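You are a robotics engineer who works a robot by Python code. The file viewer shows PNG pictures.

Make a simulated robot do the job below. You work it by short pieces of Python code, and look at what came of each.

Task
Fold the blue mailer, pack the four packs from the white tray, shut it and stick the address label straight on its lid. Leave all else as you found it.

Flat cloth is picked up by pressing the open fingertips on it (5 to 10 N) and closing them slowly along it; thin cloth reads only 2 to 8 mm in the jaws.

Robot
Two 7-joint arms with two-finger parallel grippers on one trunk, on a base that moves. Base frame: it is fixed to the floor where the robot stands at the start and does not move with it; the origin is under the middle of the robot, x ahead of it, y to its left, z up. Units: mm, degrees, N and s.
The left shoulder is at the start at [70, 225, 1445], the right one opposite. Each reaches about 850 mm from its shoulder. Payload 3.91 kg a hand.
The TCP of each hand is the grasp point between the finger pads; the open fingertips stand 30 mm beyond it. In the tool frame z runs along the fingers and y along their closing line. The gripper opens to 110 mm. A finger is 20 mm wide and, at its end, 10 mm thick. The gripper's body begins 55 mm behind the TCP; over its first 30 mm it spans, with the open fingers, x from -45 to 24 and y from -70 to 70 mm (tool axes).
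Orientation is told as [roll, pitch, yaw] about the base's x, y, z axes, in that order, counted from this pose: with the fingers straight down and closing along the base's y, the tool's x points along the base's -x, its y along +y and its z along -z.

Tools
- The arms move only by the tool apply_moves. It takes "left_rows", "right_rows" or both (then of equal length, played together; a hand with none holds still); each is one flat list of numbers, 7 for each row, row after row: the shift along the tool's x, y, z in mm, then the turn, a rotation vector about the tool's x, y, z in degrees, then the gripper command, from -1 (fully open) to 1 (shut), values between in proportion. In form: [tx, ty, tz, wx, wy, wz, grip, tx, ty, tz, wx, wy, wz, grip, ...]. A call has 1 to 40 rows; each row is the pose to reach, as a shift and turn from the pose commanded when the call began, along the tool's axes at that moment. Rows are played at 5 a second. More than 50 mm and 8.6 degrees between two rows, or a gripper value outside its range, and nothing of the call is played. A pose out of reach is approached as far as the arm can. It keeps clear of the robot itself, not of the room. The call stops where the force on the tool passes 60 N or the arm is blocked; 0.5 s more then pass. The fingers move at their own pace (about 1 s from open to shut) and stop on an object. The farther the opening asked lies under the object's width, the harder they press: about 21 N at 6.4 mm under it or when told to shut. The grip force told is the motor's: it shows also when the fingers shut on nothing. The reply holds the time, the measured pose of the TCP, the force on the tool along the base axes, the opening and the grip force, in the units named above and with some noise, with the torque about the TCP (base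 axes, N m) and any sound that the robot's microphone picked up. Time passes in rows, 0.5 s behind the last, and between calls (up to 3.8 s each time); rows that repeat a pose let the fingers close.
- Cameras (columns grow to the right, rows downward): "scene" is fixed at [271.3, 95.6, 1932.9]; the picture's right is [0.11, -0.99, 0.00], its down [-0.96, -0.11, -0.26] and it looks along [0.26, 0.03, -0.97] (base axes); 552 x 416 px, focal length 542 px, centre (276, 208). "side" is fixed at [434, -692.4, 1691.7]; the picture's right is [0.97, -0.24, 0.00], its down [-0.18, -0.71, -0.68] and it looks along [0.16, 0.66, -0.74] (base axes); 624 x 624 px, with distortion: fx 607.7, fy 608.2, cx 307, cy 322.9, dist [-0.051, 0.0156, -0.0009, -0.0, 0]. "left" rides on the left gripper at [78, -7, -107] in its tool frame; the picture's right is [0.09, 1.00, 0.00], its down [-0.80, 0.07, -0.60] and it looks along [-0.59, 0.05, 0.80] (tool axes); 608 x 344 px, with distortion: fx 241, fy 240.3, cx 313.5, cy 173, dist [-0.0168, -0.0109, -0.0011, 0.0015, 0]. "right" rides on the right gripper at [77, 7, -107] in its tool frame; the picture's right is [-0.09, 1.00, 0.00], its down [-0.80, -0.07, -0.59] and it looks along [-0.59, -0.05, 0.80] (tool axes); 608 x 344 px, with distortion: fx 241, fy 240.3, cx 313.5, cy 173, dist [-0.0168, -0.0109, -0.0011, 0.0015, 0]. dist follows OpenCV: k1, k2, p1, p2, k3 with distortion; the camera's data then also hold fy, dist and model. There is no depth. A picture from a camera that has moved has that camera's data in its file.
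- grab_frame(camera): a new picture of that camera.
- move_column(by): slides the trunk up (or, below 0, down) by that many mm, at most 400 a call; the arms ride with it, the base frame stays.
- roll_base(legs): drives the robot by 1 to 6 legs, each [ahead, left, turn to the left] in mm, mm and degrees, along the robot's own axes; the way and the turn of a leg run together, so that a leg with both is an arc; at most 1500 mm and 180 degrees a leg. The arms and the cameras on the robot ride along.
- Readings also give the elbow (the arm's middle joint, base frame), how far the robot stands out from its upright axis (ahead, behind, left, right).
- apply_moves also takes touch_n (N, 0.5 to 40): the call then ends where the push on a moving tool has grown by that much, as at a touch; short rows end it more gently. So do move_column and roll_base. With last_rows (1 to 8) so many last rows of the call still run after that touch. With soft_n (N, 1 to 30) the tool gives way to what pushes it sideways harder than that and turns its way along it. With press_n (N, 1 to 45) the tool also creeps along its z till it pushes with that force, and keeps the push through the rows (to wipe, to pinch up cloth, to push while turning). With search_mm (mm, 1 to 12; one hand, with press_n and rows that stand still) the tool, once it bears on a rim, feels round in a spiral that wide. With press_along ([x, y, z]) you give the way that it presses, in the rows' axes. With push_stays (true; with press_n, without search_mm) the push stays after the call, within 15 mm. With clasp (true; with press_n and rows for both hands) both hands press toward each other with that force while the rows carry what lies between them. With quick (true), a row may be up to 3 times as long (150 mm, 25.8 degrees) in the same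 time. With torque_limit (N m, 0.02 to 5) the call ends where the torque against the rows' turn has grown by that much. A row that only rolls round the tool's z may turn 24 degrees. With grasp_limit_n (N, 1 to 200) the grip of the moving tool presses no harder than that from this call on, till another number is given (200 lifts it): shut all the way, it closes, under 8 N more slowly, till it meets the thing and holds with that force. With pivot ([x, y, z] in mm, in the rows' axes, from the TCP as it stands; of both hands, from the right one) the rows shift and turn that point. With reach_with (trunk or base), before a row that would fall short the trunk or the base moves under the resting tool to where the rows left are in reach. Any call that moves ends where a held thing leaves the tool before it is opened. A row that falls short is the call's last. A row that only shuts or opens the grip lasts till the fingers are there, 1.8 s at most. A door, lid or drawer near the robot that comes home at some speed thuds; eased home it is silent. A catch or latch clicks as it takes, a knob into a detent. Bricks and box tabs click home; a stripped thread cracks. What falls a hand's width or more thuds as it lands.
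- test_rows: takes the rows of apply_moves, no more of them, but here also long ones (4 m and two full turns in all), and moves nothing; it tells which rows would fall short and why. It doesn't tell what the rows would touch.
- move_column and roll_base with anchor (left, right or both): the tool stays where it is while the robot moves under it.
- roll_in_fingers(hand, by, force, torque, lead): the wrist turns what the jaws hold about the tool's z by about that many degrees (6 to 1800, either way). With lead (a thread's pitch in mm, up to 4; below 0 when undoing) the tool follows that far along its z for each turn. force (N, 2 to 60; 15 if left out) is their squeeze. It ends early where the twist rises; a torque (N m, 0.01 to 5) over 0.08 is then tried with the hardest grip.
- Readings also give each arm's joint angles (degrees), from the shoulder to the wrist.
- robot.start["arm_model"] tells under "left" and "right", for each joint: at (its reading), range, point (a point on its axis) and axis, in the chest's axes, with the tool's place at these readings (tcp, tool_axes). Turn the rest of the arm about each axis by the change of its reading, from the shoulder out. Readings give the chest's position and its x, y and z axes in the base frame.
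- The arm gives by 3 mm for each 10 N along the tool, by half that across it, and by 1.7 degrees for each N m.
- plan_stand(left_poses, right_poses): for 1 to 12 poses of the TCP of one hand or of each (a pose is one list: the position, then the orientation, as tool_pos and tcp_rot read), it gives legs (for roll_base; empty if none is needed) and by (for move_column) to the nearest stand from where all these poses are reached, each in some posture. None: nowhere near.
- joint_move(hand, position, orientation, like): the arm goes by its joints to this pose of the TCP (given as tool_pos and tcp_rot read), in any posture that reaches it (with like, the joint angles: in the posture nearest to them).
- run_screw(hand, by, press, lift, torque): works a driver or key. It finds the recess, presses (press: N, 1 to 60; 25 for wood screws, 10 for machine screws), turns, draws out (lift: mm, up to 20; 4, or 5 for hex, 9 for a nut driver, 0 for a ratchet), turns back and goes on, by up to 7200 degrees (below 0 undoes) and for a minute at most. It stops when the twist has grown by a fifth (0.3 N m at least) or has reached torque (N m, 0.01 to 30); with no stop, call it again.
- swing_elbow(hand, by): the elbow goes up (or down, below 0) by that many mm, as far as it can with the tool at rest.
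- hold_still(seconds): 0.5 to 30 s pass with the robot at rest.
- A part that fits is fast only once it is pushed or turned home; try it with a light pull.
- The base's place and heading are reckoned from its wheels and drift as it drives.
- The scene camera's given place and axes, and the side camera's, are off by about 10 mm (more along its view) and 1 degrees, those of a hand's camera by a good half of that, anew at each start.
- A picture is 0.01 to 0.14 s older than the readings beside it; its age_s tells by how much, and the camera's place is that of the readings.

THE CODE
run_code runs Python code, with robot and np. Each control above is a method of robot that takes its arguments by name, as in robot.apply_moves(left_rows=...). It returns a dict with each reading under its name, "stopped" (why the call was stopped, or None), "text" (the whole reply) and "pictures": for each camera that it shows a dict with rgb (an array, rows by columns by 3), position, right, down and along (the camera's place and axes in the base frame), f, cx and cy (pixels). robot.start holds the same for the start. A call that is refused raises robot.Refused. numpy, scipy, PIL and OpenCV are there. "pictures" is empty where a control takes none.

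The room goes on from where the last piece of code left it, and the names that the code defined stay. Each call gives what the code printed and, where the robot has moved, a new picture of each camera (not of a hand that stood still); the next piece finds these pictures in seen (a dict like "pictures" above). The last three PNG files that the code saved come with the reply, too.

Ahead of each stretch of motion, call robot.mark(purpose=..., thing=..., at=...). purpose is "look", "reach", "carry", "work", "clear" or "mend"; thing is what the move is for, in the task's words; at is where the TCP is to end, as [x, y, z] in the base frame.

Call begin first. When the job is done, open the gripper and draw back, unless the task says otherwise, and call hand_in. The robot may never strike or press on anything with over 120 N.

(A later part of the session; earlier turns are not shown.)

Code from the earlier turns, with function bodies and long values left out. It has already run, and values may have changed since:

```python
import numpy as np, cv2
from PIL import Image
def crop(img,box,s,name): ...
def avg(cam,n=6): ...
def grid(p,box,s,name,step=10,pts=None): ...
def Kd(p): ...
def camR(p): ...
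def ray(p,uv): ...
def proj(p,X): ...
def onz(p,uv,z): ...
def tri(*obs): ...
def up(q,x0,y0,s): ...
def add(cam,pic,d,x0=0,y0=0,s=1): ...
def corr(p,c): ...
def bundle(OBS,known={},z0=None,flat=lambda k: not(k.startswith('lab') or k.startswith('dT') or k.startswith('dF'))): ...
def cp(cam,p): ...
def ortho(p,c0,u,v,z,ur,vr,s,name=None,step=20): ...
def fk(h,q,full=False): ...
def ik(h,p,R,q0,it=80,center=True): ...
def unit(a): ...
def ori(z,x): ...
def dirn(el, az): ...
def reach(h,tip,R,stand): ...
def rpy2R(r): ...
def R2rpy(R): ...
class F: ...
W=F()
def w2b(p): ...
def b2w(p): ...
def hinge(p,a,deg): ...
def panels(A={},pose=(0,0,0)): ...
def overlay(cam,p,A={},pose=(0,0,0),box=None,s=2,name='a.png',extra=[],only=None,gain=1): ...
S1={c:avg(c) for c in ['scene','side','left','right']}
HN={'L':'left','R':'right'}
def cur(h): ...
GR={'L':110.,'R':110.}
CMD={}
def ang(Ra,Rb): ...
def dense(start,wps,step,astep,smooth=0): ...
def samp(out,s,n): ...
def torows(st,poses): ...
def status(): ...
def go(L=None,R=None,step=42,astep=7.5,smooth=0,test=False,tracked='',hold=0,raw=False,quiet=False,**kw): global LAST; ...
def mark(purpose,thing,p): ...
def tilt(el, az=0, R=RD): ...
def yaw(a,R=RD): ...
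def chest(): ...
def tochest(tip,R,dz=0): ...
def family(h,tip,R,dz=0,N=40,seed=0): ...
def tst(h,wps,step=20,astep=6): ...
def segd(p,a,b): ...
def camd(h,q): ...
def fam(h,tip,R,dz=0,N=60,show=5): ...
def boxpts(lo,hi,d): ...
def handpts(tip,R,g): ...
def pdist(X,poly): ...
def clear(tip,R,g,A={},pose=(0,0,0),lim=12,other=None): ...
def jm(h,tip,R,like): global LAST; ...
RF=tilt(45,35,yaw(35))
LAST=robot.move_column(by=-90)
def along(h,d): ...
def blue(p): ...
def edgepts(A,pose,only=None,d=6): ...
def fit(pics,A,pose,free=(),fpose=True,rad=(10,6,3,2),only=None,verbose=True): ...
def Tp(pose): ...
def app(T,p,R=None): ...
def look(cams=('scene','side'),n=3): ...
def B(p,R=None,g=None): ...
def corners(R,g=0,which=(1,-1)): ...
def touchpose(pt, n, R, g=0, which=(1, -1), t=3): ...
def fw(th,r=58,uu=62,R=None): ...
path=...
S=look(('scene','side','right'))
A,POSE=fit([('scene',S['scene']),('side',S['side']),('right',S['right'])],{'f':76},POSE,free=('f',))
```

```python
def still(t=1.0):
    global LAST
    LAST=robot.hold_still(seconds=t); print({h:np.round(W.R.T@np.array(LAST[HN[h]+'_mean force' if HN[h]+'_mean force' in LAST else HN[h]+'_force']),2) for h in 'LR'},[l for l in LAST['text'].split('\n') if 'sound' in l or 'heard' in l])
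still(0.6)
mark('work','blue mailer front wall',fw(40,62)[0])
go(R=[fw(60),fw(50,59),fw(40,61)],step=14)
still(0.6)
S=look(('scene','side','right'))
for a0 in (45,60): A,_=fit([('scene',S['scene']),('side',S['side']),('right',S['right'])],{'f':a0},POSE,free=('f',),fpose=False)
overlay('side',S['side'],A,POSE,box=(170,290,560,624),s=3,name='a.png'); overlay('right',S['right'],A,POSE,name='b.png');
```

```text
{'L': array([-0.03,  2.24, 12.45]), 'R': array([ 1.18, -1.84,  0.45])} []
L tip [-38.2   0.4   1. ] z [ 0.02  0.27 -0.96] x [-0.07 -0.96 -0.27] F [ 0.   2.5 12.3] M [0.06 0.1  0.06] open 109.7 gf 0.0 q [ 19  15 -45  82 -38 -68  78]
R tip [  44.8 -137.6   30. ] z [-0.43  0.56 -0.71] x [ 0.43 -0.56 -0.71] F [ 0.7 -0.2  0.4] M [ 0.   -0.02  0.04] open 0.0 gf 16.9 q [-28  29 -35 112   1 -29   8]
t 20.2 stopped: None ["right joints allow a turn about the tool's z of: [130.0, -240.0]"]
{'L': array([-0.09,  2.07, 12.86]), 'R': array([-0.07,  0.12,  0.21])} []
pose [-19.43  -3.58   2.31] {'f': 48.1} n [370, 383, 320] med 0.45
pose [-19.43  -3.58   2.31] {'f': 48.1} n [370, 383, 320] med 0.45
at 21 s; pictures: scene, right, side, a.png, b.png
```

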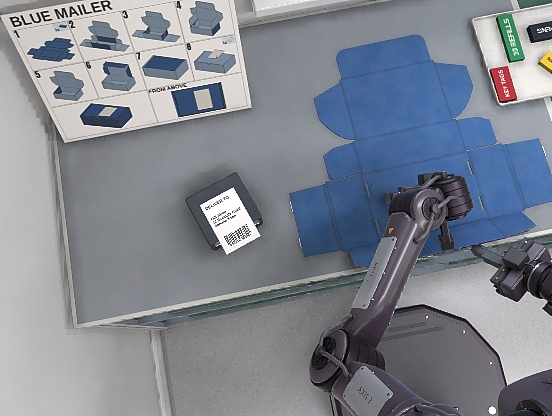

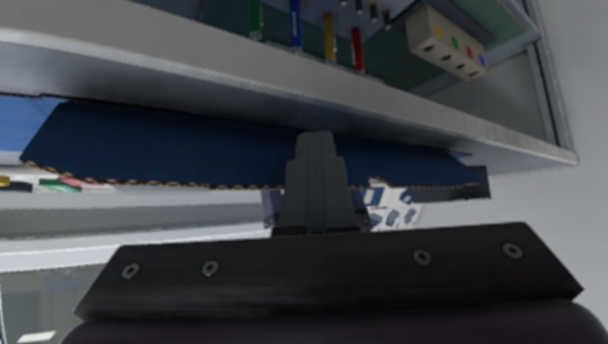

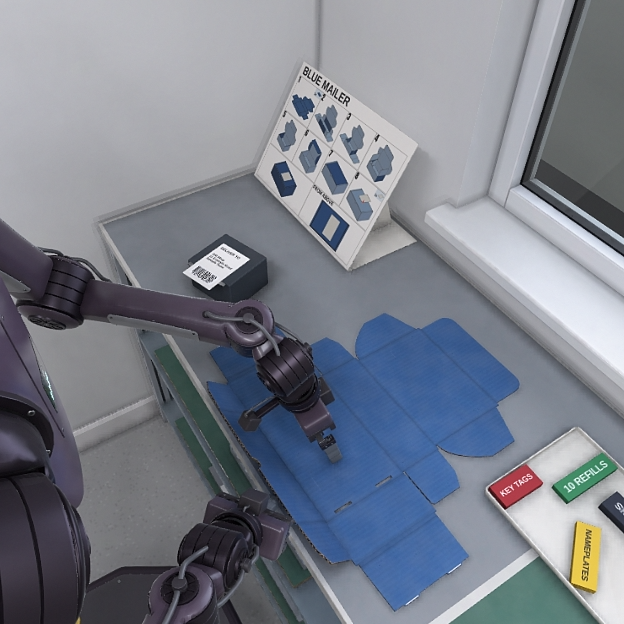

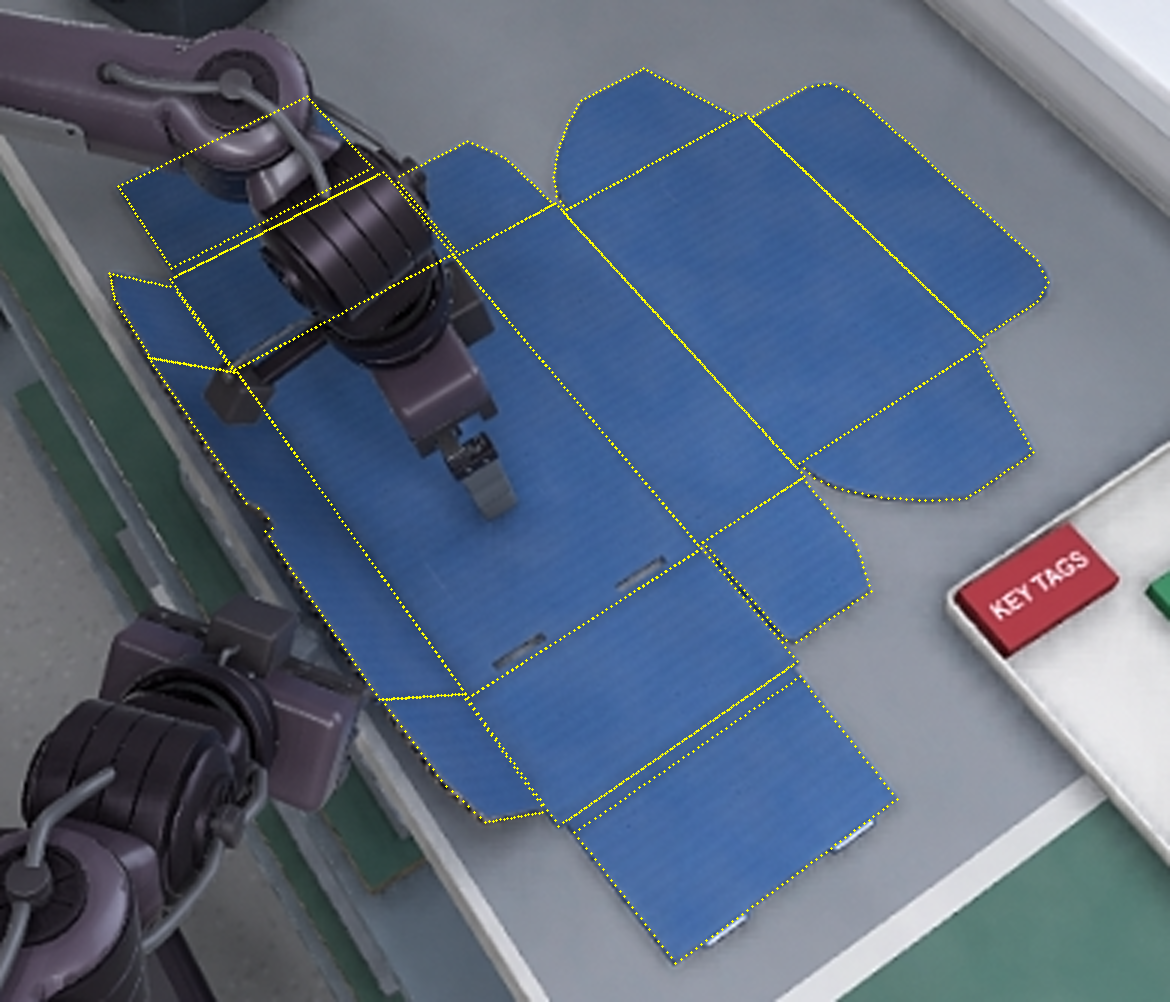

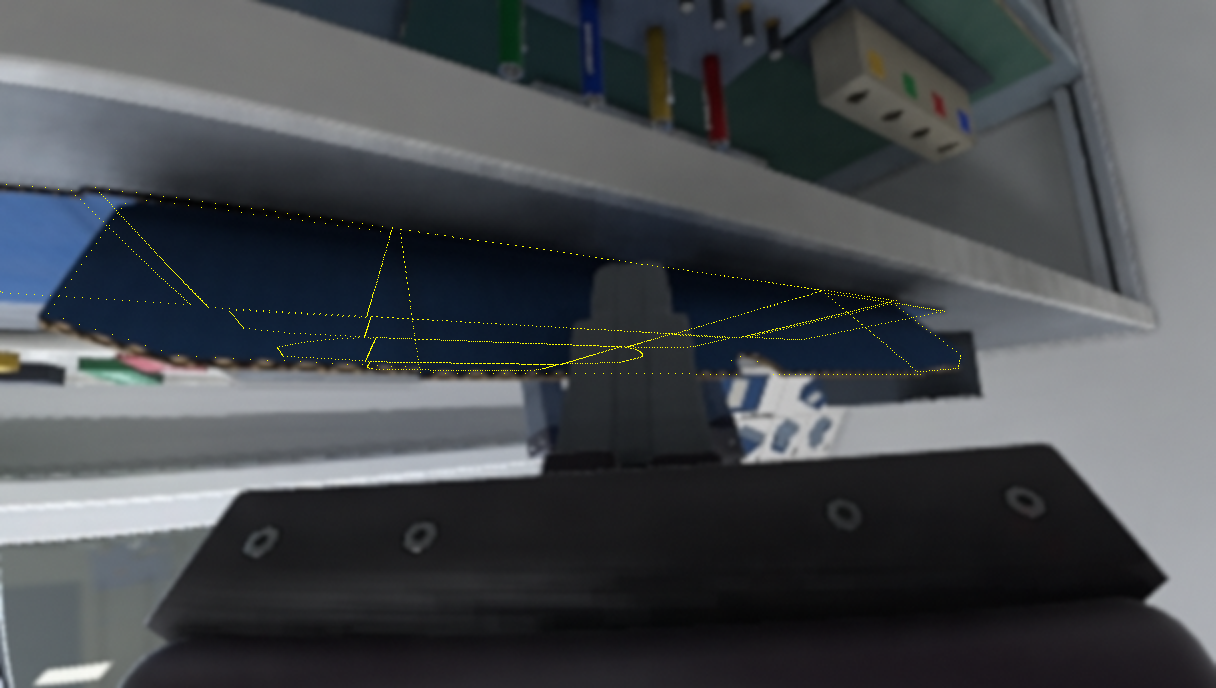

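```python
pL,RLc=cur('L'); print(app(np.linalg.inv(Tp(POSE)),pL))
for th in (120,130,135,140,145,150,160):
    print(th,{k:x for k,x in clear(pL,RLc,110,{'f':th},POSE).items() if k.endswith('-f') or 'ef' in k},{k:x for k,x in clear(pL,yaw(-4,tilt(95)),110,{'f':th},POSE).items() if k.endswith('-f') or 'ef' in k})
RF2=tilt(45,55,yaw(55))
for th in (50,90,120,140,155):
    w_=fw(th,58,100,RF2); print(th,np.round(w_[0]),clear(*w_,{'f':th},POSE,other=(pL,yaw(-4,tilt(95)),110)))
ROD=ori(dirn(15,90),[0,0,1]); RV=ori([0,0,-1],[-1,0,0])
fam('R',(180,120,-2),RV); fam('R',(150,125,10),ori(dirn(40,90),[0,0,1])); fam('R',(90,127,40),ROD); fam('R',(90,20,42),ROD); fam('L',(-265,-5,0),yaw(90));fam('L',(-265,-5,0),yaw(-90));
```

```text
[-18.58   4.74   0.96]
120 {'fm-f': 5.6, 'body-f': 9.2} {}
130 {'fp-f': 11.3, 'fm-f': 0.0} {}
135 {'fp-f': 7.8, 'fm-f': 0.0} {}
140 {'fp-f': 4.7, 'fm-f': 0.2} {'fm-f': 8.9}
145 {'fp-f': 2.2, 'fm-f': 0.4} {'fm-f': 4.3}
150 {'fp-f': 1.0, 'fm-f': 0.0} {'fm-f': 0.1}
160 {'fp-f': 0.5, 'fm-f': 0.1} {'fp-f': 7.2, 'fm-f': 0.1}
50 [  86. -128.   35.] {'fp-f': 6.6, 'fm-f': 0.1, 'fm-efR': 0.0, 'hands': 117.0}
90 [ 84. -92.  51.] {'fp-f': 11.2, 'fm-f': 3.0, 'fm-efR': 7.3, 'hands': 84.0}
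120 [ 83. -58.  52.] {'fp-f': 10.1, 'fm-f': 3.0, 'fm-efR': 6.9, 'hands': 62.0}
140 [ 82. -38.  47.] {'fp-f': 8.3, 'fm-f': 3.0, 'fm-efR': 7.1, 'hands': 50.0}
155 [ 82. -29.  34.] {'fp-f': 6.5, 'fm-f': 3.0, 'fm-efR': 7.1, 'hands': 44.0}
R (180, 120, -2) z [ 0.  0. -1.] x [-1.  0.  0.] 0
      [  66   -3 -122   10  -58   22 -153] elbow [ 333. -192. -131.] j5 [ 584. -150. -262.] 147
      [ 56   5 -41  16 -57 -46 160] elbow [ 321. -238. -156.] j5 [ 578. -227. -279.] 188
      [ 37   2  -9  39 -27 -75 122] elbow [ 263. -231. -225.] j5 [ 535. -214. -311.] 160
      [ 35  -6  -2  42  15 -77  80] elbow [ 253. -193. -232.] j5 [ 525. -164. -314.] 129
      [ 66  -6 118  10  58  23 -16] elbow [ 334. -208. -131.] j5 [ 588. -203. -262.] 182
R (150, 125, 10) none
R (90, 127, 40) none
R (90, 20, 42) z [-0.97  0.   -0.26] x [-0.26  0.    0.97] 0
      [ 37   6  78   4 -58 -86  96] elbow [ 249. -275. -231.] j5 [ 422. -305. -456.] 133
      [  47   29  -94   41  -19   66 -152] elbow [ 264. -351. -185.] j5 [ 465. -312. -384.] 97
      [  49   29 -108   42   14   66 -125] elbow [ 265. -353. -182.] j5 [ 441. -317. -405.] 117
      [  42   17 -115   16   56   71  -87] elbow [ 255. -294. -221.] j5 [ 426. -322. -448.] 144
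      [  39   11 -108    4   58   80  -85] elbow [ 247. -260. -236.] j5 [ 423. -312. -454.] 138
L (-265, -5, 0) z [ 0.  0. -1.] x [ 1. -0.  0.] 0
      [ 20  22 -11  68 -78 -65 170] elbow [ 178.  334. -256.] j5 [ 461.  336. -299.] 181
      [  44   41  -65   71  -69  -28 -163] elbow [ 236.  409. -166.] j5 [ 483.  303. -264.] 185
      [ 10   6  10  76 -52 -85 131] elbow [ 138.  260. -289.] j5 [ 416.  318. -324.] 156
      [  6   0   4  81  14 -88  72] elbow [ 118.  227. -296.] j5 [ 401.  246. -327.] 111
      [  9  -2   1  79  38 -87  51] elbow [ 131.  217. -293.] j5 [ 414.  222. -326.] 92
L (-265, -5, 0) z [ 0.  0. -1.] x [-1. -0.  0.] 0
      [ 21  25 -16  68 -78 -61  -6] elbow [ 184.  346. -248.] j5 [ 465.  334. -293.] 93
      [ 26  30 -29  68 -77 -51   1] elbow [ 196.  370. -229.] j5 [ 473.  328. -283.] 107
      [ 33  36 -45  69 -74 -40   9] elbow [ 213.  393. -201.] j5 [ 480.  317. -272.] 123
      [ 42  40 -62  71 -70 -30  16] elbow [ 232.  407. -172.] j5 [ 482.  305. -265.] 136
      [   6    0    4   82   13  -88 -107] elbow [ 117.  227. -296.] j5 [ 401.  247. -327.] 132
at 21 s; pictures: none, as the robot has not moved
```

```python
RF3=tilt(48,42,yaw(42))
path=[fw(55,58,68,RF)]+[fw(t,58,uu,RF3) for t,uu in((70,76),(85,84),(100,88),(112,90),(124,90),(134,90),(145,90))]
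RLv=yaw(0,tilt(95))
print(clear(*path[-1],{'f':145},POSE,other=(pL,RLv,110)))
mark('work','blue mailer front wall',path[-1][0])
go(L=[(pL+[0,0,-1.2],RLv)],R=path,step=16,smooth=3)
still(0.6); still(2.0)
S=look(('scene','side','right'))
A,POSE=fit([('scene',S['scene']),('side',S['side']),('right',S['right'])],{'f':143},POSE,free=('f',))
overlay('side',S['side'],A,POSE,box=(170,290,560,624),s=3,name='a.png'); overlay('right',S['right'],A,POSE,name='b.png');
```

```text
{'fp-f': 6.8, 'fm-f': 3.0, 'hands': 39.0}
L tip [-39.2   1.2   0. ] z [-0.   -0.08 -1.  ] x [-0.   -1.    0.08] F [-1.4  3.7 11.9] M [ 0.16  0.14 -0.07] open 109.6 gf 0.0 q [ 24  -4 -18  59 -57 -84  74]
R tip [ 73.7 -31.2  44.7] z [-0.47  0.48 -0.74] x [ 0.52 -0.53 -0.67] F [-0.2 -3.4  2.9] M [-0.02  0.05  0.01] open 0.0 gf 16.5 q [ -8  29 -26 103 -29 -33  24]
t 22.7 stopped: None ["left joints allow a turn about the tool's z of: [340.0, -120.0]", "right joints allow a turn about the tool's z of: [120.0, -260.0]"]
{'L': array([-1.25,  3.13, 11.42]), 'R': array([-0.76, -3.27,  1.8 ])} []
{'L': array([-1.35,  2.87, 11.49]), 'R': array([-0.42, -3.13,  1.95])} []
pose [-19.86  14.4   14.43] {'f': 110.5} n [450, 375, 189] med 0.37
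at 25 s; pictures: scene, right, left, side, a.png, b.png
```

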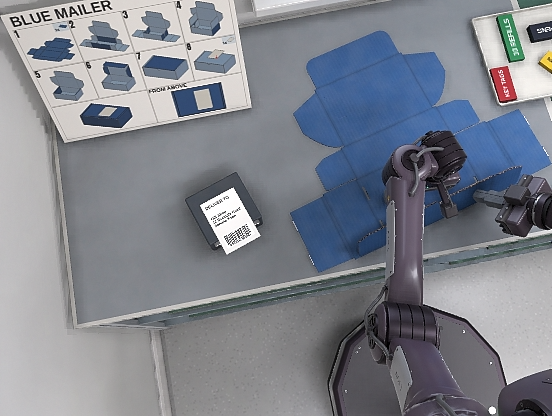

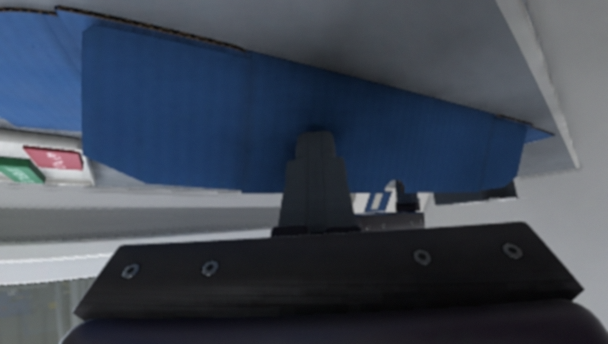

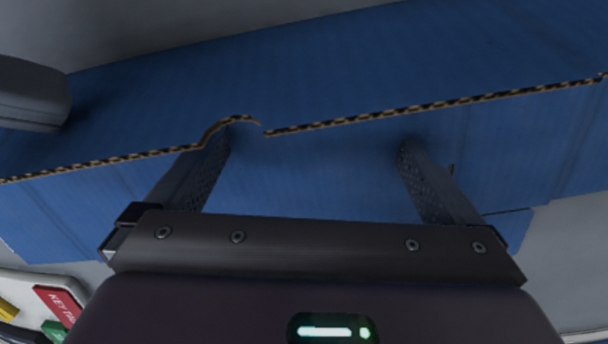

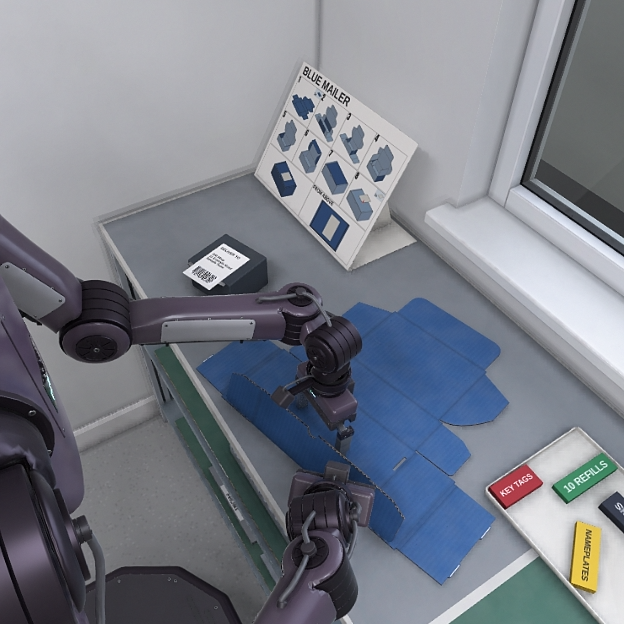

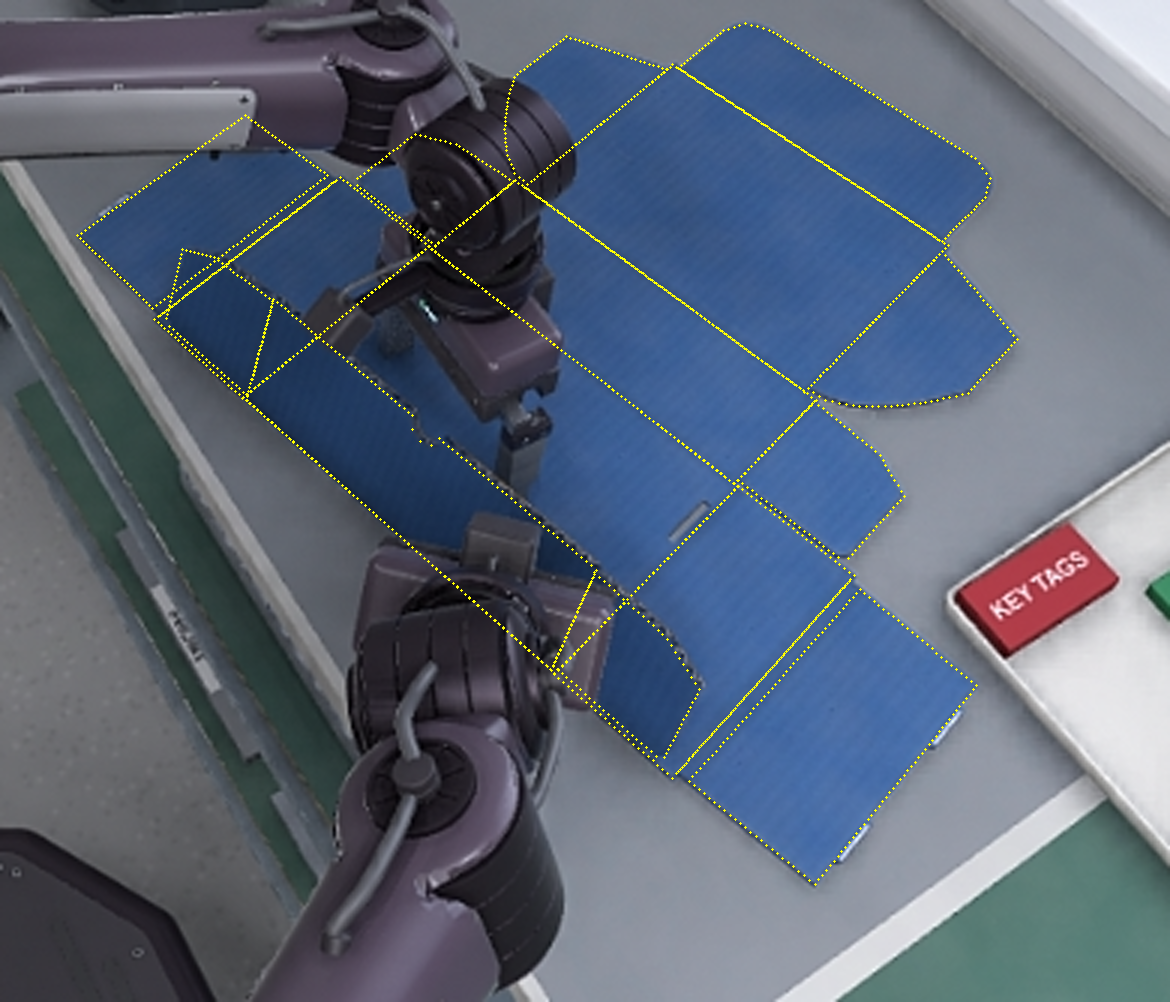

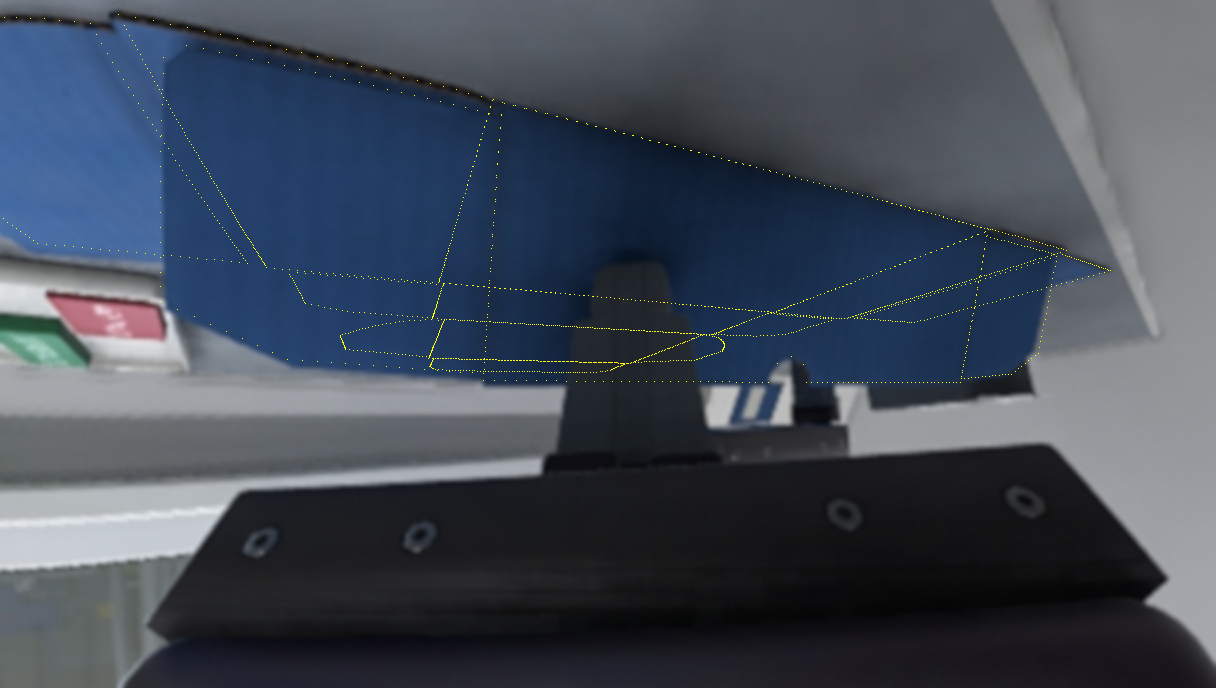

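```python
POSE_old=np.array(POSE); NEW=(-8,-80,0.8)
RH=tilt(72); hL=(-32,40,2)
POSE=NEW
for th in (55,90,120,145,155):
    w_=fw(th,58,85,RF3); print(th,np.round(w_[0]),clear(*w_,{'f':th},POSE,other=B(hL,RH,110)),clear(*B(hL,RH,110),{'f':th,'b':100},POSE))
fam('L',*B(hL,RH)[:2],show=3); fam('R',*fw(50,58,85,RF3)[:2],show=3)
for dz in (0,-70):
    fam('R',*B((200,120,-2),RV)[:2],dz=dz,show=3); fam('R',*B((150,125,10),ori(dirn(40,90),[0,0,1]))[:2],dz=dz,show=3); fam('R',*B((100,127,40),ROD)[:2],dz=dz,show=3); fam('R',*B((100,25,40),ROD)[:2],dz=dz,show=3)
POSE=POSE_old
```

```text
55 [  79. -204.   39.] {'fp-f': 8.2, 'fm-f': 0.7, 'fm-efR': 11.7, 'hands': 95.0} {'fp-base': 0.3, 'fp-table': 0.9, 'fm-base': 0.3, 'fm-table': 0.9, 'body-l': 3.4}
90 [  78. -171.   51.] {'fp-f': 9.7, 'fm-f': 3.0, 'hands': 82.0} {'fp-base': 0.3, 'fp-table': 0.9, 'fm-base': 0.3, 'fm-table': 0.9, 'body-l': 3.4, 'cam-f': 10.1}
120 [  78. -141.   46.] {'fp-f': 8.8, 'fm-f': 3.0, 'hands': 68.0} {'fp-base': 0.3, 'fp-table': 0.9, 'fm-base': 0.3, 'fm-table': 0.9, 'body-l': 3.4}
145 [  77. -111.   42.] {'fp-f': 6.8, 'fm-f': 3.0, 'hands': 50.0} {'fp-base': 0.3, 'fp-table': 0.9, 'fm-base': 0.3, 'fm-table': 0.9, 'body-l': 3.4}
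155 [  77. -105.   34.] {'fp-f': 5.8, 'fm-f': 3.0, 'hands': 52.0} {'fp-base': 0.3, 'fp-table': 0.9, 'fm-base': 0.3, 'fm-table': 0.9, 'body-l': 3.4}
L [-40.56 -40.45   2.  ] z [-0.    0.31 -0.95] x [ 0.01 -0.95 -0.31] 0
      [ 49  24 -89  87 -53 -50 136] elbow [ 278.  329. -185.] j5 [ 392.   84. -280.] 182
      [  4  13 -43  92   2 -73  43] elbow [  99.  280. -294.] j5 [ 311.   92. -334.] 100
      [ -5  -7 -32  88  45 -65 -14] elbow [  56.  179. -297.] j5 [ 296.   27. -328.] 89
R [  78.79 -207.56   35.77] z [-0.45  0.49 -0.74] x [ 0.5  -0.55 -0.67] 0
      [-51  -2  -1 119 -31 -32 -20] elbow [-156. -212. -203.] j5 [ 100. -212. -328.] 133
      [-27  49 -45 120   7 -26  17] elbow [ -17. -442. -189.] j5 [ 117. -228. -322.] 141
      [  55   47 -143  118   42  -37   52] elbow [ 233. -433. -134.] j5 [ 140. -241. -324.] 144
R [190.31  42.78  -2.  ] z [ 0.  0. -1.] x [-1.   -0.01  0.  ] 0
      [  50   25  -67   55  -70  -31 -164] elbow [ 284. -333. -174.] j5 [ 530. -223. -267.] 186
      [  85   14 -145   67  -35   15 -118] elbow [ 356. -286.  -39.] j5 [ 502. -177. -259.] 165
      [ 18  -7  -5  65  41 -83  55] elbow [ 178. -185. -275.] j5 [ 457. -145. -322.] 101
R [140.24  47.08  10.  ] z [-0.77 -0.01 -0.64] x [-0.64 -0.01  0.77] 0
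      [ 52  16 -68  14 -70  32 162] elbow [ 302. -291. -171.] j5 [ 538. -329. -328.] 132
      [  55   30  -93   42  -42   44 -165] elbow [ 286. -355. -155.] j5 [ 512. -314. -325.] 119
      [ 56   6  96   4  71 -49 -19] elbow [ 309. -276. -167.] j5 [ 544. -308. -325.] 111
R [90.22 48.38 40.  ] z [-0.97 -0.01 -0.26] x [-0.26 -0.    0.97] 0
      [ 42   5  79   4 -30 -88  72] elbow [ 266. -269. -218.] j5 [ 456. -295. -429.] 111
      [  48   20 -104   25   11   75 -126] elbow [ 275. -308. -197.] j5 [ 469. -307. -407.] 108
      [  43   11 -105    8   30   82 -108] elbow [ 266. -264. -219.] j5 [ 457. -303. -428.] 117
R [ 91.64 -53.61  40.  ] z [-0.97 -0.01 -0.26] x [-0.26 -0.    0.97] 0
      [ 29  25 -39  36 -81  32 152] elbow [ 215. -338. -233.] j5 [ 445. -352. -402.] 134
      [  43   41  -95   62  -13   57 -151] elbow [ 225. -408. -175.] j5 [ 396. -325. -389.] 108
      [  54   28 -145   48   64   46  -91] elbow [ 275. -354. -169.] j5 [ 373. -351. -438.] 160
R [190.31  42.78  -2.  ] z [ 0.  0. -1.] x [-1.   -0.01  0.  ] -70
      [ 26  -4  13  66 -82 -99 161] elbow [ 215. -210. -260.] j5 [ 496. -257. -273.] 153
      [  96   19 -142   78  -41   14 -118] elbow [ 352. -312.   14.] j5 [ 503. -178. -189.] 166
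      [ 20   0 -17  76  53 -98  52] elbow [ 185. -220. -275.] j5 [ 460. -141. -271.] 84
R [140.24  47.08  10.  ] z [-0.77 -0.01 -0.64] x [-0.64 -0.01  0.77] -70
      [ 40  27 -33  45 -81   2 170] elbow [ 253. -351. -196.] j5 [ 527. -360. -278.] 164
      [  64   41 -100   64  -36   40 -152] elbow [ 278. -408. -105.] j5 [ 503. -321. -258.] 129
      [  83   34 -145   67   15   44 -112] elbow [ 316. -382.  -48.] j5 [ 478. -333. -278.] 147
R [90.22 48.38 40.  ] z [-0.97 -0.01 -0.26] x [-0.26 -0.    0.97] -70
      [ 43   3  87   9 -79 -97 121] elbow [ 270. -260. -216.] j5 [ 464. -300. -422.] 140
      [  56   36  -98   54  -12   63 -140] elbow [ 274. -385. -144.] j5 [ 484. -319. -325.] 109
      [  57   23 -135   31   68   57  -73] elbow [ 292. -328. -166.] j5 [ 468. -344. -390.] 164
R [ 91.64 -53.61  40.  ] z [-0.97 -0.01 -0.26] x [-0.26 -0.    0.97] -70
      [ 18  30 -22  64 -82  22 168] elbow [ 162. -368. -244.] j5 [ 432. -360. -338.] 143
      [  46   52  -91   80  -17   51 -149] elbow [ 210. -447. -138.] j5 [ 396. -333. -322.] 117
      [  71   40 -145   75   46   45 -107] elbow [ 285. -408.  -90.] j5 [ 375. -347. -354.] 150
at 25 s; pictures: none, as the robot has not moved
```

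```python
back=[fw(t,58,88,RF3) for t in (100,85,70,55)]
POSE=NEW; wait=fw(40,66,85,RF3); POSE=POSE_old
mark('mend','blue mailer front wall',wait[0])
go(R=back+[wait],step=25,smooth=5)
S=look(); A,POSE=fit([('scene',S['scene']),('side',S['side'])],{'f':60},POSE,free=('f',))
p,R,_=B(hL,RH,110); pL,RLc=cur('L')
mark('mend','blue mailer base',p)
go(L=[(pL+[0,4,10],),(p+[0,-3,9],R),(p+[0,0,2],R)],step=16,smooth=3)
go(L=[(None,)],hold=2,press_n=18,press_along=along('L',(0,0,-1)),push_stays=True)
S=look(); A,POSE=fit([('scene',S['scene']),('side',S['side'])],A,POSE,free=('f',))
```

```text
L tip [-39.2   1.2  -0.1] z [-0.   -0.08 -1.  ] x [-0.   -1.    0.08] F [-0.4  3.2 11.4] M [ 0.18  0.09 -0.05] open 109.6 gf 0.1 q [ 24  -4 -18  58 -57 -84  74]
R tip [  77.1 -218.9   30.2] z [-0.45  0.49 -0.75] x [ 0.51 -0.54 -0.67] F [-0.3 -0.6  0.5] M [-0.01  0.   -0.02] open 0.0 gf 16.1 q [-42  37 -29 120  -1 -25   4]
t 28.4 stopped: None ["right joints allow a turn about the tool's z of: [180.0, -200.0]"]
pose [-20.03  15.03  14.43] {'f': 62.2} n [416, 373] med 0.28
L tip [-59.2  42.    1.5] z [-0.07  0.28 -0.96] x [ 0.24 -0.93 -0.29] F [ 0.8 -5.3 12.5] M [-0.18  0.02  0.05] open 109.7 gf 0.0 q [ 23  12 -44  74 -31 -70  86]
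R tip [  77.6 -221.5   29.3] z [-0.45  0.49 -0.75] x [ 0.51 -0.54 -0.67] F [-0.2  0.4  0.7] M [ 0.    0.   -0.01] open 0.0 gf 16.5 q [-42  37 -29 120  -1 -25   4]
t 29.9 stopped: None ["left joints allow a turn about the tool's z of: [360.0, -150.0]"]
L tip [-59.3  42.3   1.5] z [-0.07  0.28 -0.96] x [ 0.24 -0.93 -0.29] F [ 0.2 -4.2 17.9] M [-0.24  0.15 -0.04] open 109.7 gf 0.1 q [ 23  12 -44  74 -31 -70  86]
R tip [  77.6 -221.6   29.4] z [-0.45  0.49 -0.75] x [ 0.51 -0.54 -0.67] F [0.5 0.3 0.4] M [-0.03 -0.02  0.  ] open 0.0 gf 16.6 q [-42  37 -29 120  -1 -25   4]
t 30.6 stopped: None ['left_mean force: [-4.89, -2.43, 15.34]', 'right_mean force: [0.34, 0.02, -0.04]', "left joints allow a turn about the tool's z of: [360.0, -150.0]"]
pose [-20.91  20.12  14.75] {'f': 61.9} n [383, 367] med 0.26
at 31 s; pictures: scene, right, left, side
```

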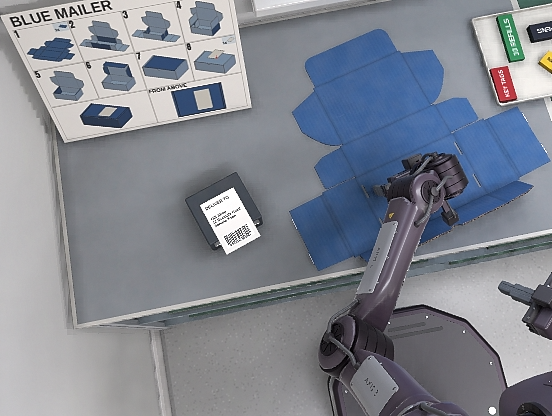

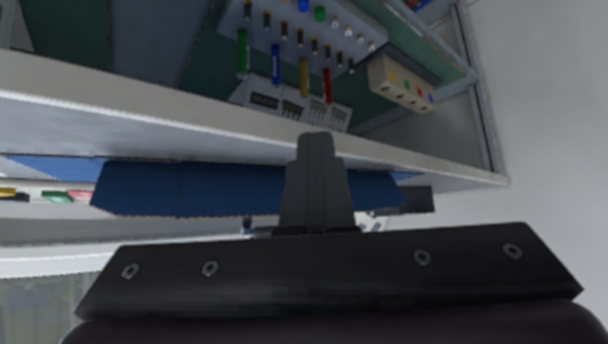

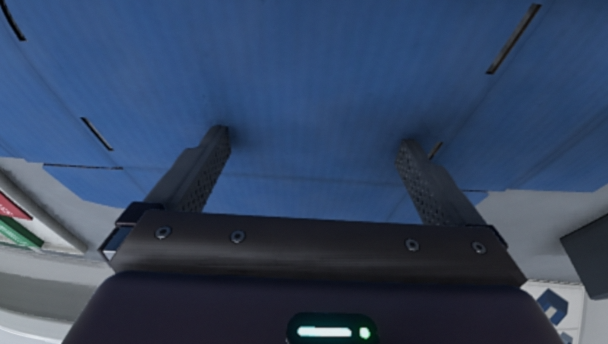

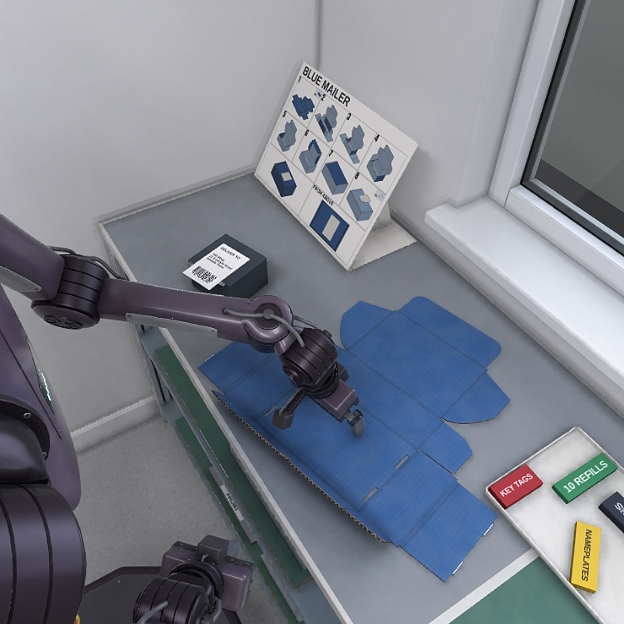

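```python
def cmdest(h):
    p,R=cur(h); Fw=W.R.T@np.array(LAST[HN[h]+'_force']); M=W.R.T@np.array(LAST[HN[h]+'_wrist_torque'])
    if np.linalg.norm(Fw)<2.5: return p,R
    f=R.T@Fw; return p-R@(f*[.15,.15,.3]),R
def rel(h):  # call before leaving a contact: use the estimated commanded pose
    CMD[h]=(*cmdest(h),GR[h]); return h
T=Tp((-8,-83,-0.5))@np.linalg.inv(Tp(POSE)); p,R=app(T,*cur('L')); print(p)
mark('carry','blue mailer',p)
go(L=[(p,R)],step=12,hold=1,press_n=20,press_along=along('L',(0,0,-1)),push_stays=True)
S=look(('scene','side','left')); A,POSE=fit([('scene',S['scene']),('side',S['side'])],A,(-8,-78,3),free=('f',),rad=(14,10,6,3,2))
print(app(np.linalg.inv(Tp(POSE)),cur('L')[0]))
overlay('side',S['side'],A,POSE,box=(150,290,540,624),s=3,name='a.png'); overlay('left',S['left'],A,POSE,name='b.png');
```

```text
[-39.17 -51.54   1.46]
L tip [-40.1 -45.4   1.8] z [ 0.    0.31 -0.95] x [-0.01 -0.95 -0.31] F [-1.1  6.6 17.5] M [ 0.26  0.11 -0.06] open 109.9 gf 0.0 q [ 15  22 -52  92 -31 -70  84]
R tip [  77.4 -220.7   28.9] z [-0.45  0.49 -0.75] x [ 0.51 -0.55 -0.67] F [-0.3  1.  -0.3] M [0.01 0.02 0.03] open 0.0 gf 16.4 q [-42  37 -29 120  -1 -25   4]
t 32.9 stopped: None ["left joints allow a turn about the tool's z of: [350.0, -180.0]"]
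pose [ -4.33 -79.91   8.91] {'f': 76.8} n [185, 355] med 0.5
[-30.01  39.66   1.75]
at 33 s; pictures: scene, left, side, a.png, b.png
```

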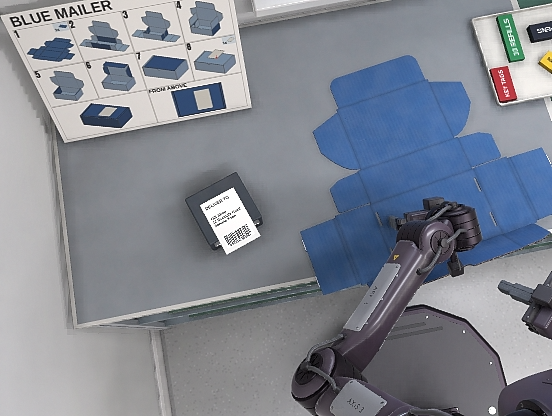

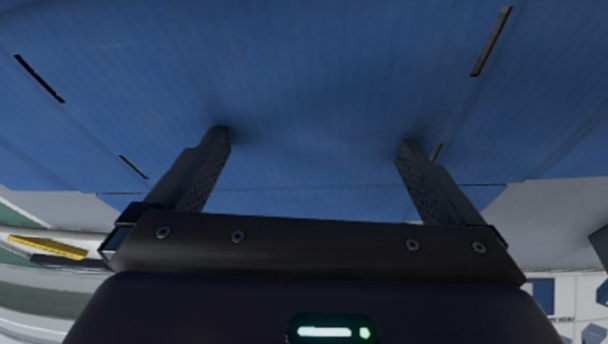

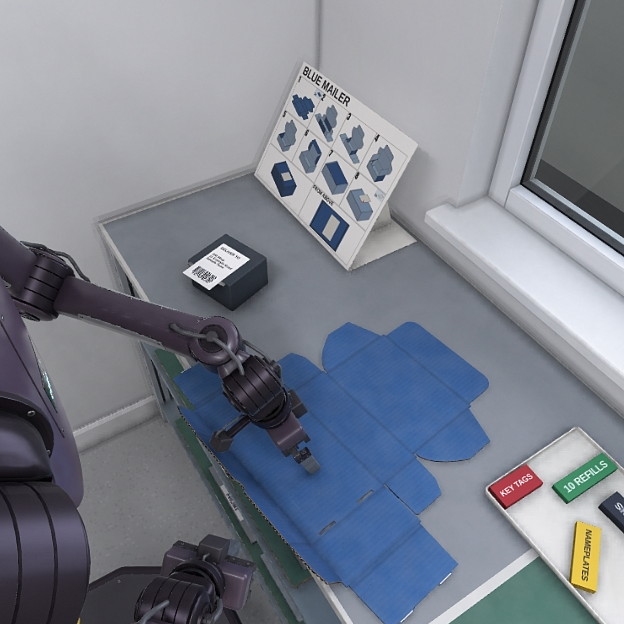

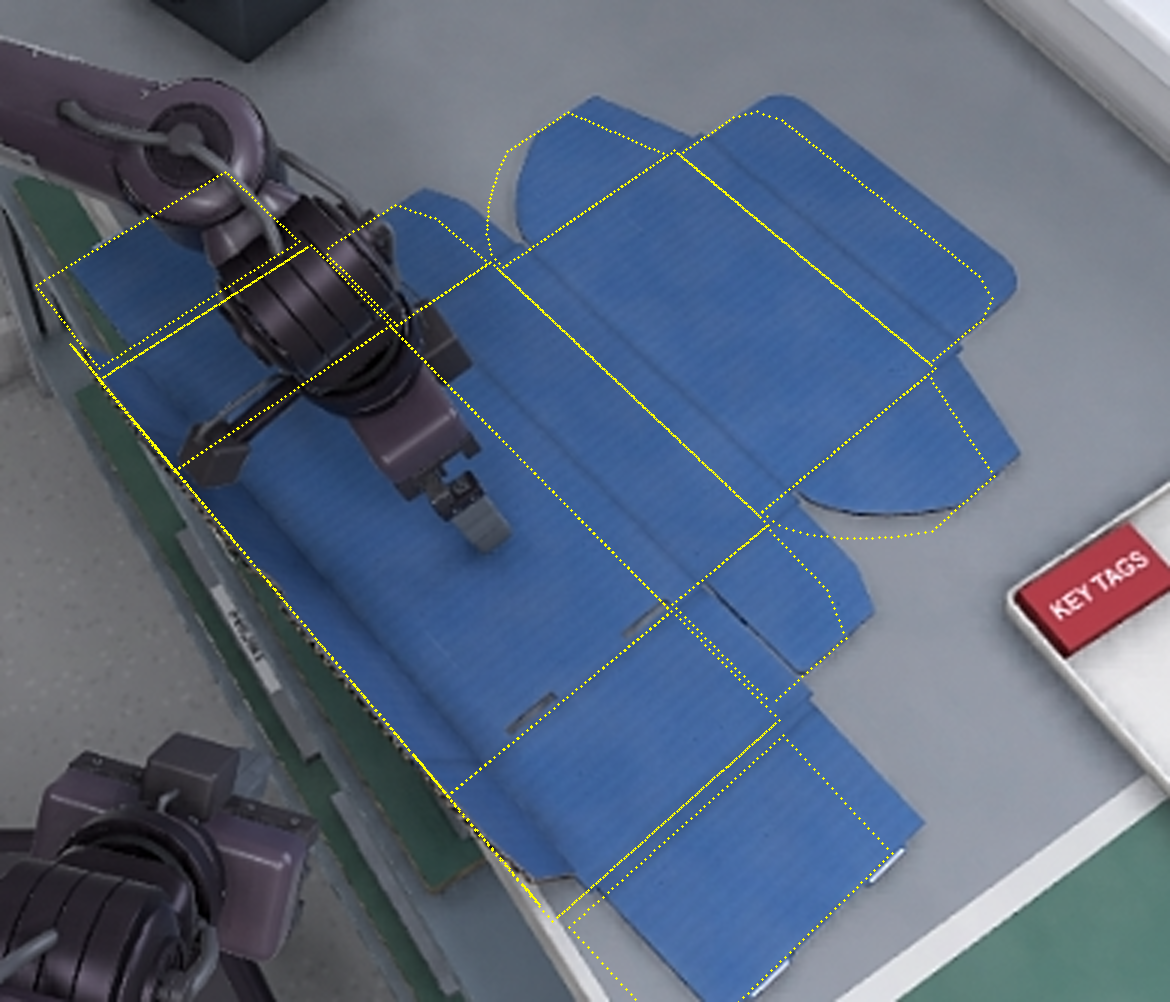

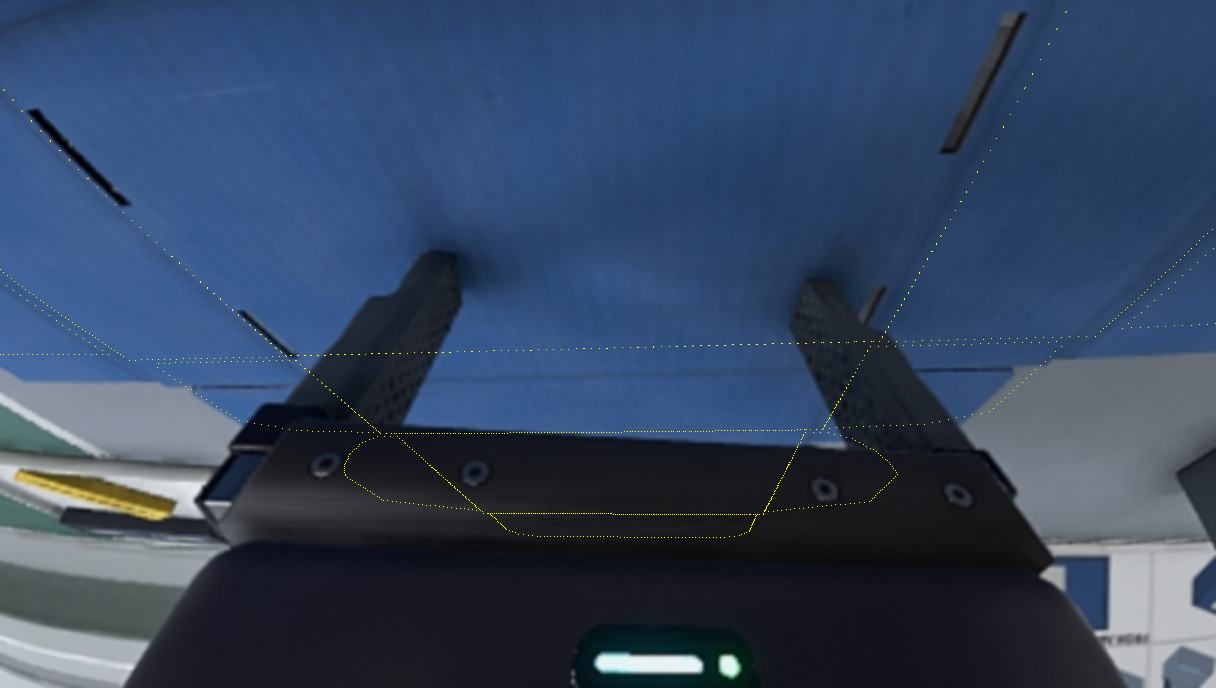

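```python
A,POSE=fit([('scene',S['scene']),('side',S['side'])],{'f':62},(-7,-58,8.5),free=('f',),rad=(10,6,3,2))
fit([('left',S['left'])],A,POSE)
pL,RLc=cur('L'); print(app(np.linalg.inv(Tp(POSE)),pL))
for th in (130,135,140,145,150):
    w_=fw(th,58,85,RF3); print(th,np.round(w_[0]),clear(*w_,{'f':th},POSE,other=(pL,RLc,110)),{k:x for k,x in clear(pL,RLc,110,{'f':th},POSE).items() if k.endswith('-f') or 'ef' in k})
overlay('side',S['side'],A,POSE,box=(150,290,540,624),s=3,name='a.png'); overlay('left',S['left'],A,POSE,name='b.png');
```

```text
pose [ -7.72 -56.79   8.96] {'f': 59.4} n [356, 378] med 0.27
pose [ -0.32 -57.28   9.39] {} n [99] med 0.35
[-30.23  16.32   1.75]
130 [ 84. -91.  47.] {'fp-f': 8.1, 'fm-f': 3.0, 'hands': 46.0} {'fm-f': 2.8}
135 [ 83. -84.  48.] {'fp-f': 7.7, 'fm-f': 3.0, 'hands': 42.0} {'fm-f': 0.6}
140 [ 82. -79.  46.] {'fp-f': 7.3, 'fm-f': 3.0, 'hands': 40.0} {'fm-f': 0.0}
145 [ 81. -75.  42.] {'fp-f': 6.8, 'fm-f': 3.0, 'hands': 39.0} {'fm-f': 0.0}
150 [ 81. -72.  38.] {'fp-f': 6.3, 'fm-f': 3.0, 'hands': 38.0} {'fm-f': 0.2}
at 33 s; pictures: a.png, b.png
```

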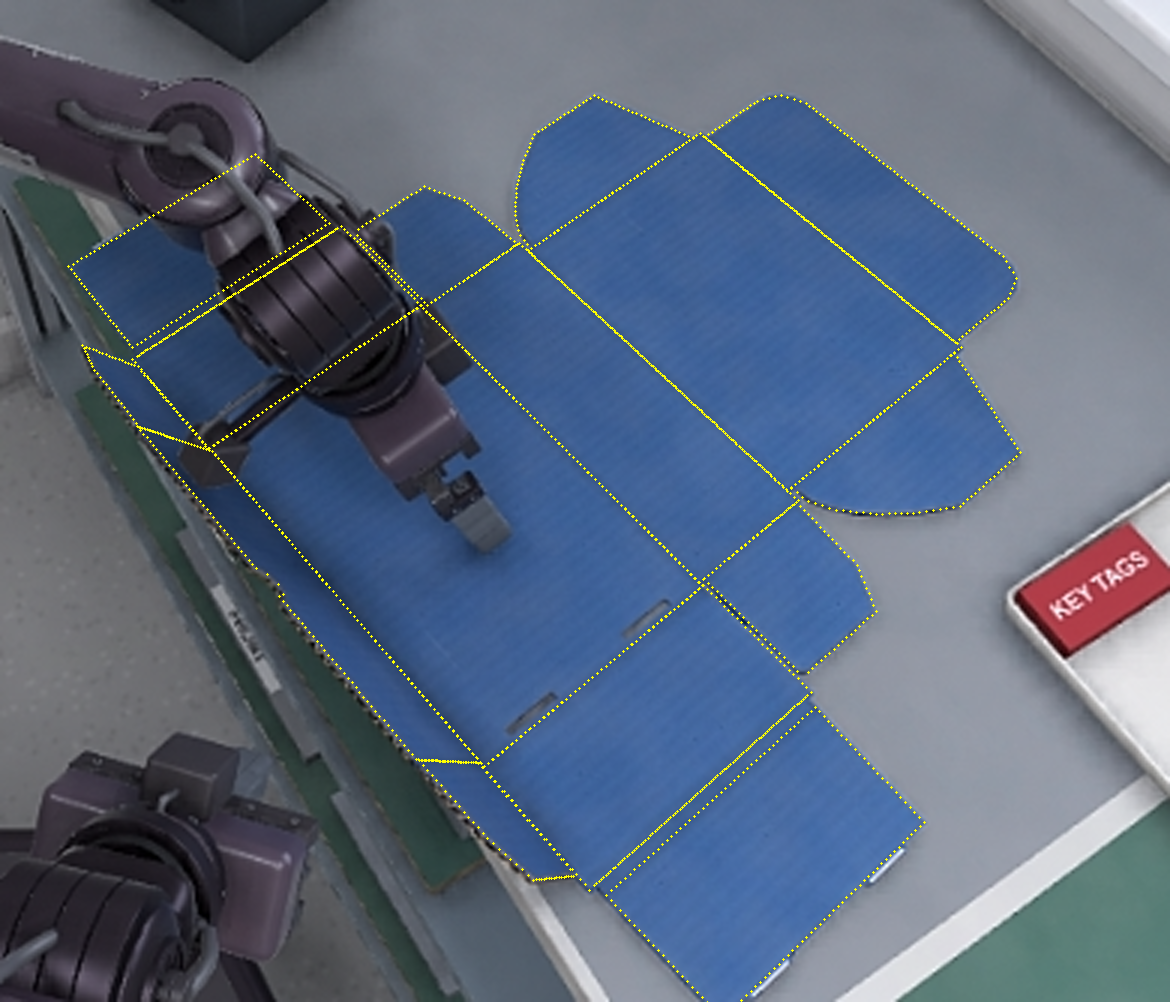

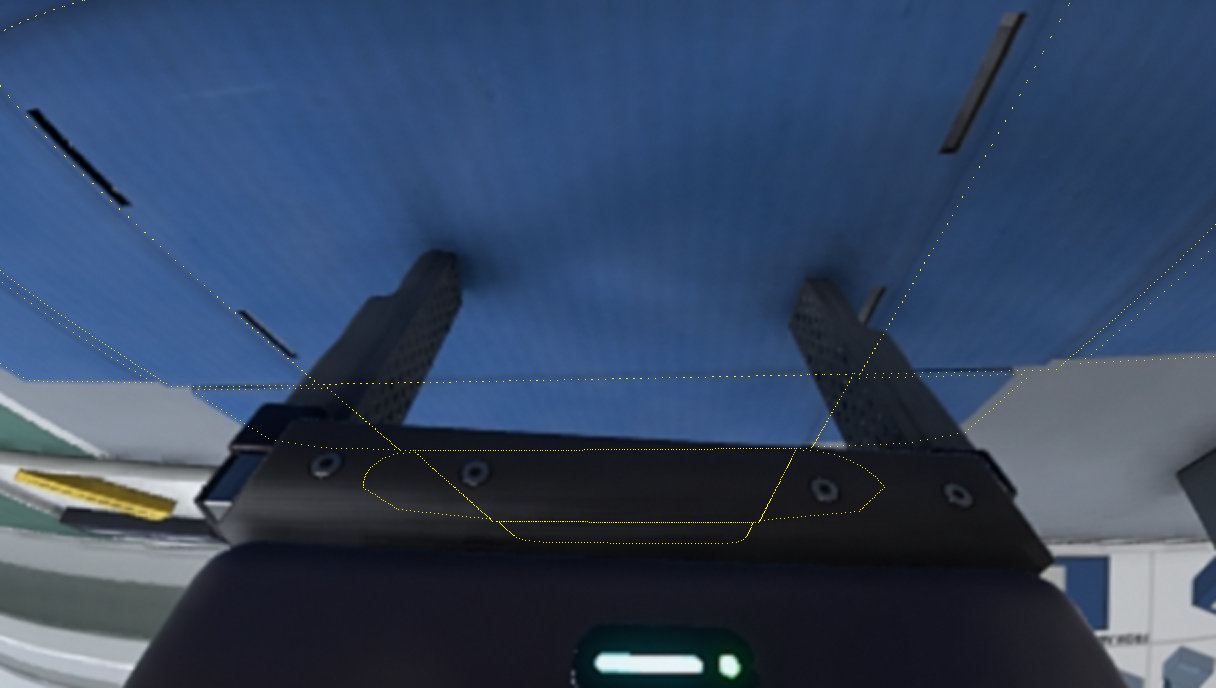

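```python
def fpoly(h,g=None):
    p,R=cur(h); g=LAST[HN[h]+'_opening'] if g is None else g; out=[]
    for s in(1,-1):
        out.append([p+R@np.array([x,s*(g/2+y),z]) for x,y,z in((-10,0,0),(10,0,0),(10,10,0),(-10,10,0))])
        out.append([p+R@np.array([x,s*(g/2),z]) for x,z in((-10,0),(10,0),(10,-85),(-10,-85))])
    out.append([p+R@np.array([x,y,-85]) for x,y in((-24,-70),(24,-70),(24,70),(-24,70))])
    return out
S['right']=avg('right',3)
a=overlay('side',S['side'],None,box=(260,400,340,490),s=9,name=None,extra=fpoly('L'),gain=1.4)
b=overlay('scene',S['scene'],None,box=(480,260,552,350),s=9,name=None,extra=fpoly('R'),gain=1.4)
Image.fromarray(np.hstack([a,b])).save('a.png')
overlay('left',S['left'],None,box=(130,100,500,240),s=4,name='b.png',extra=fpoly('L'),gain=1.8)
overlay('right',S1['right'] if False else S['right'],None,box=(250,100,380,250),s=6,name='c.png',extra=fpoly('R'),gain=1.8);
```

```text
at 33 s; pictures: a.png, b.png, c.png
```

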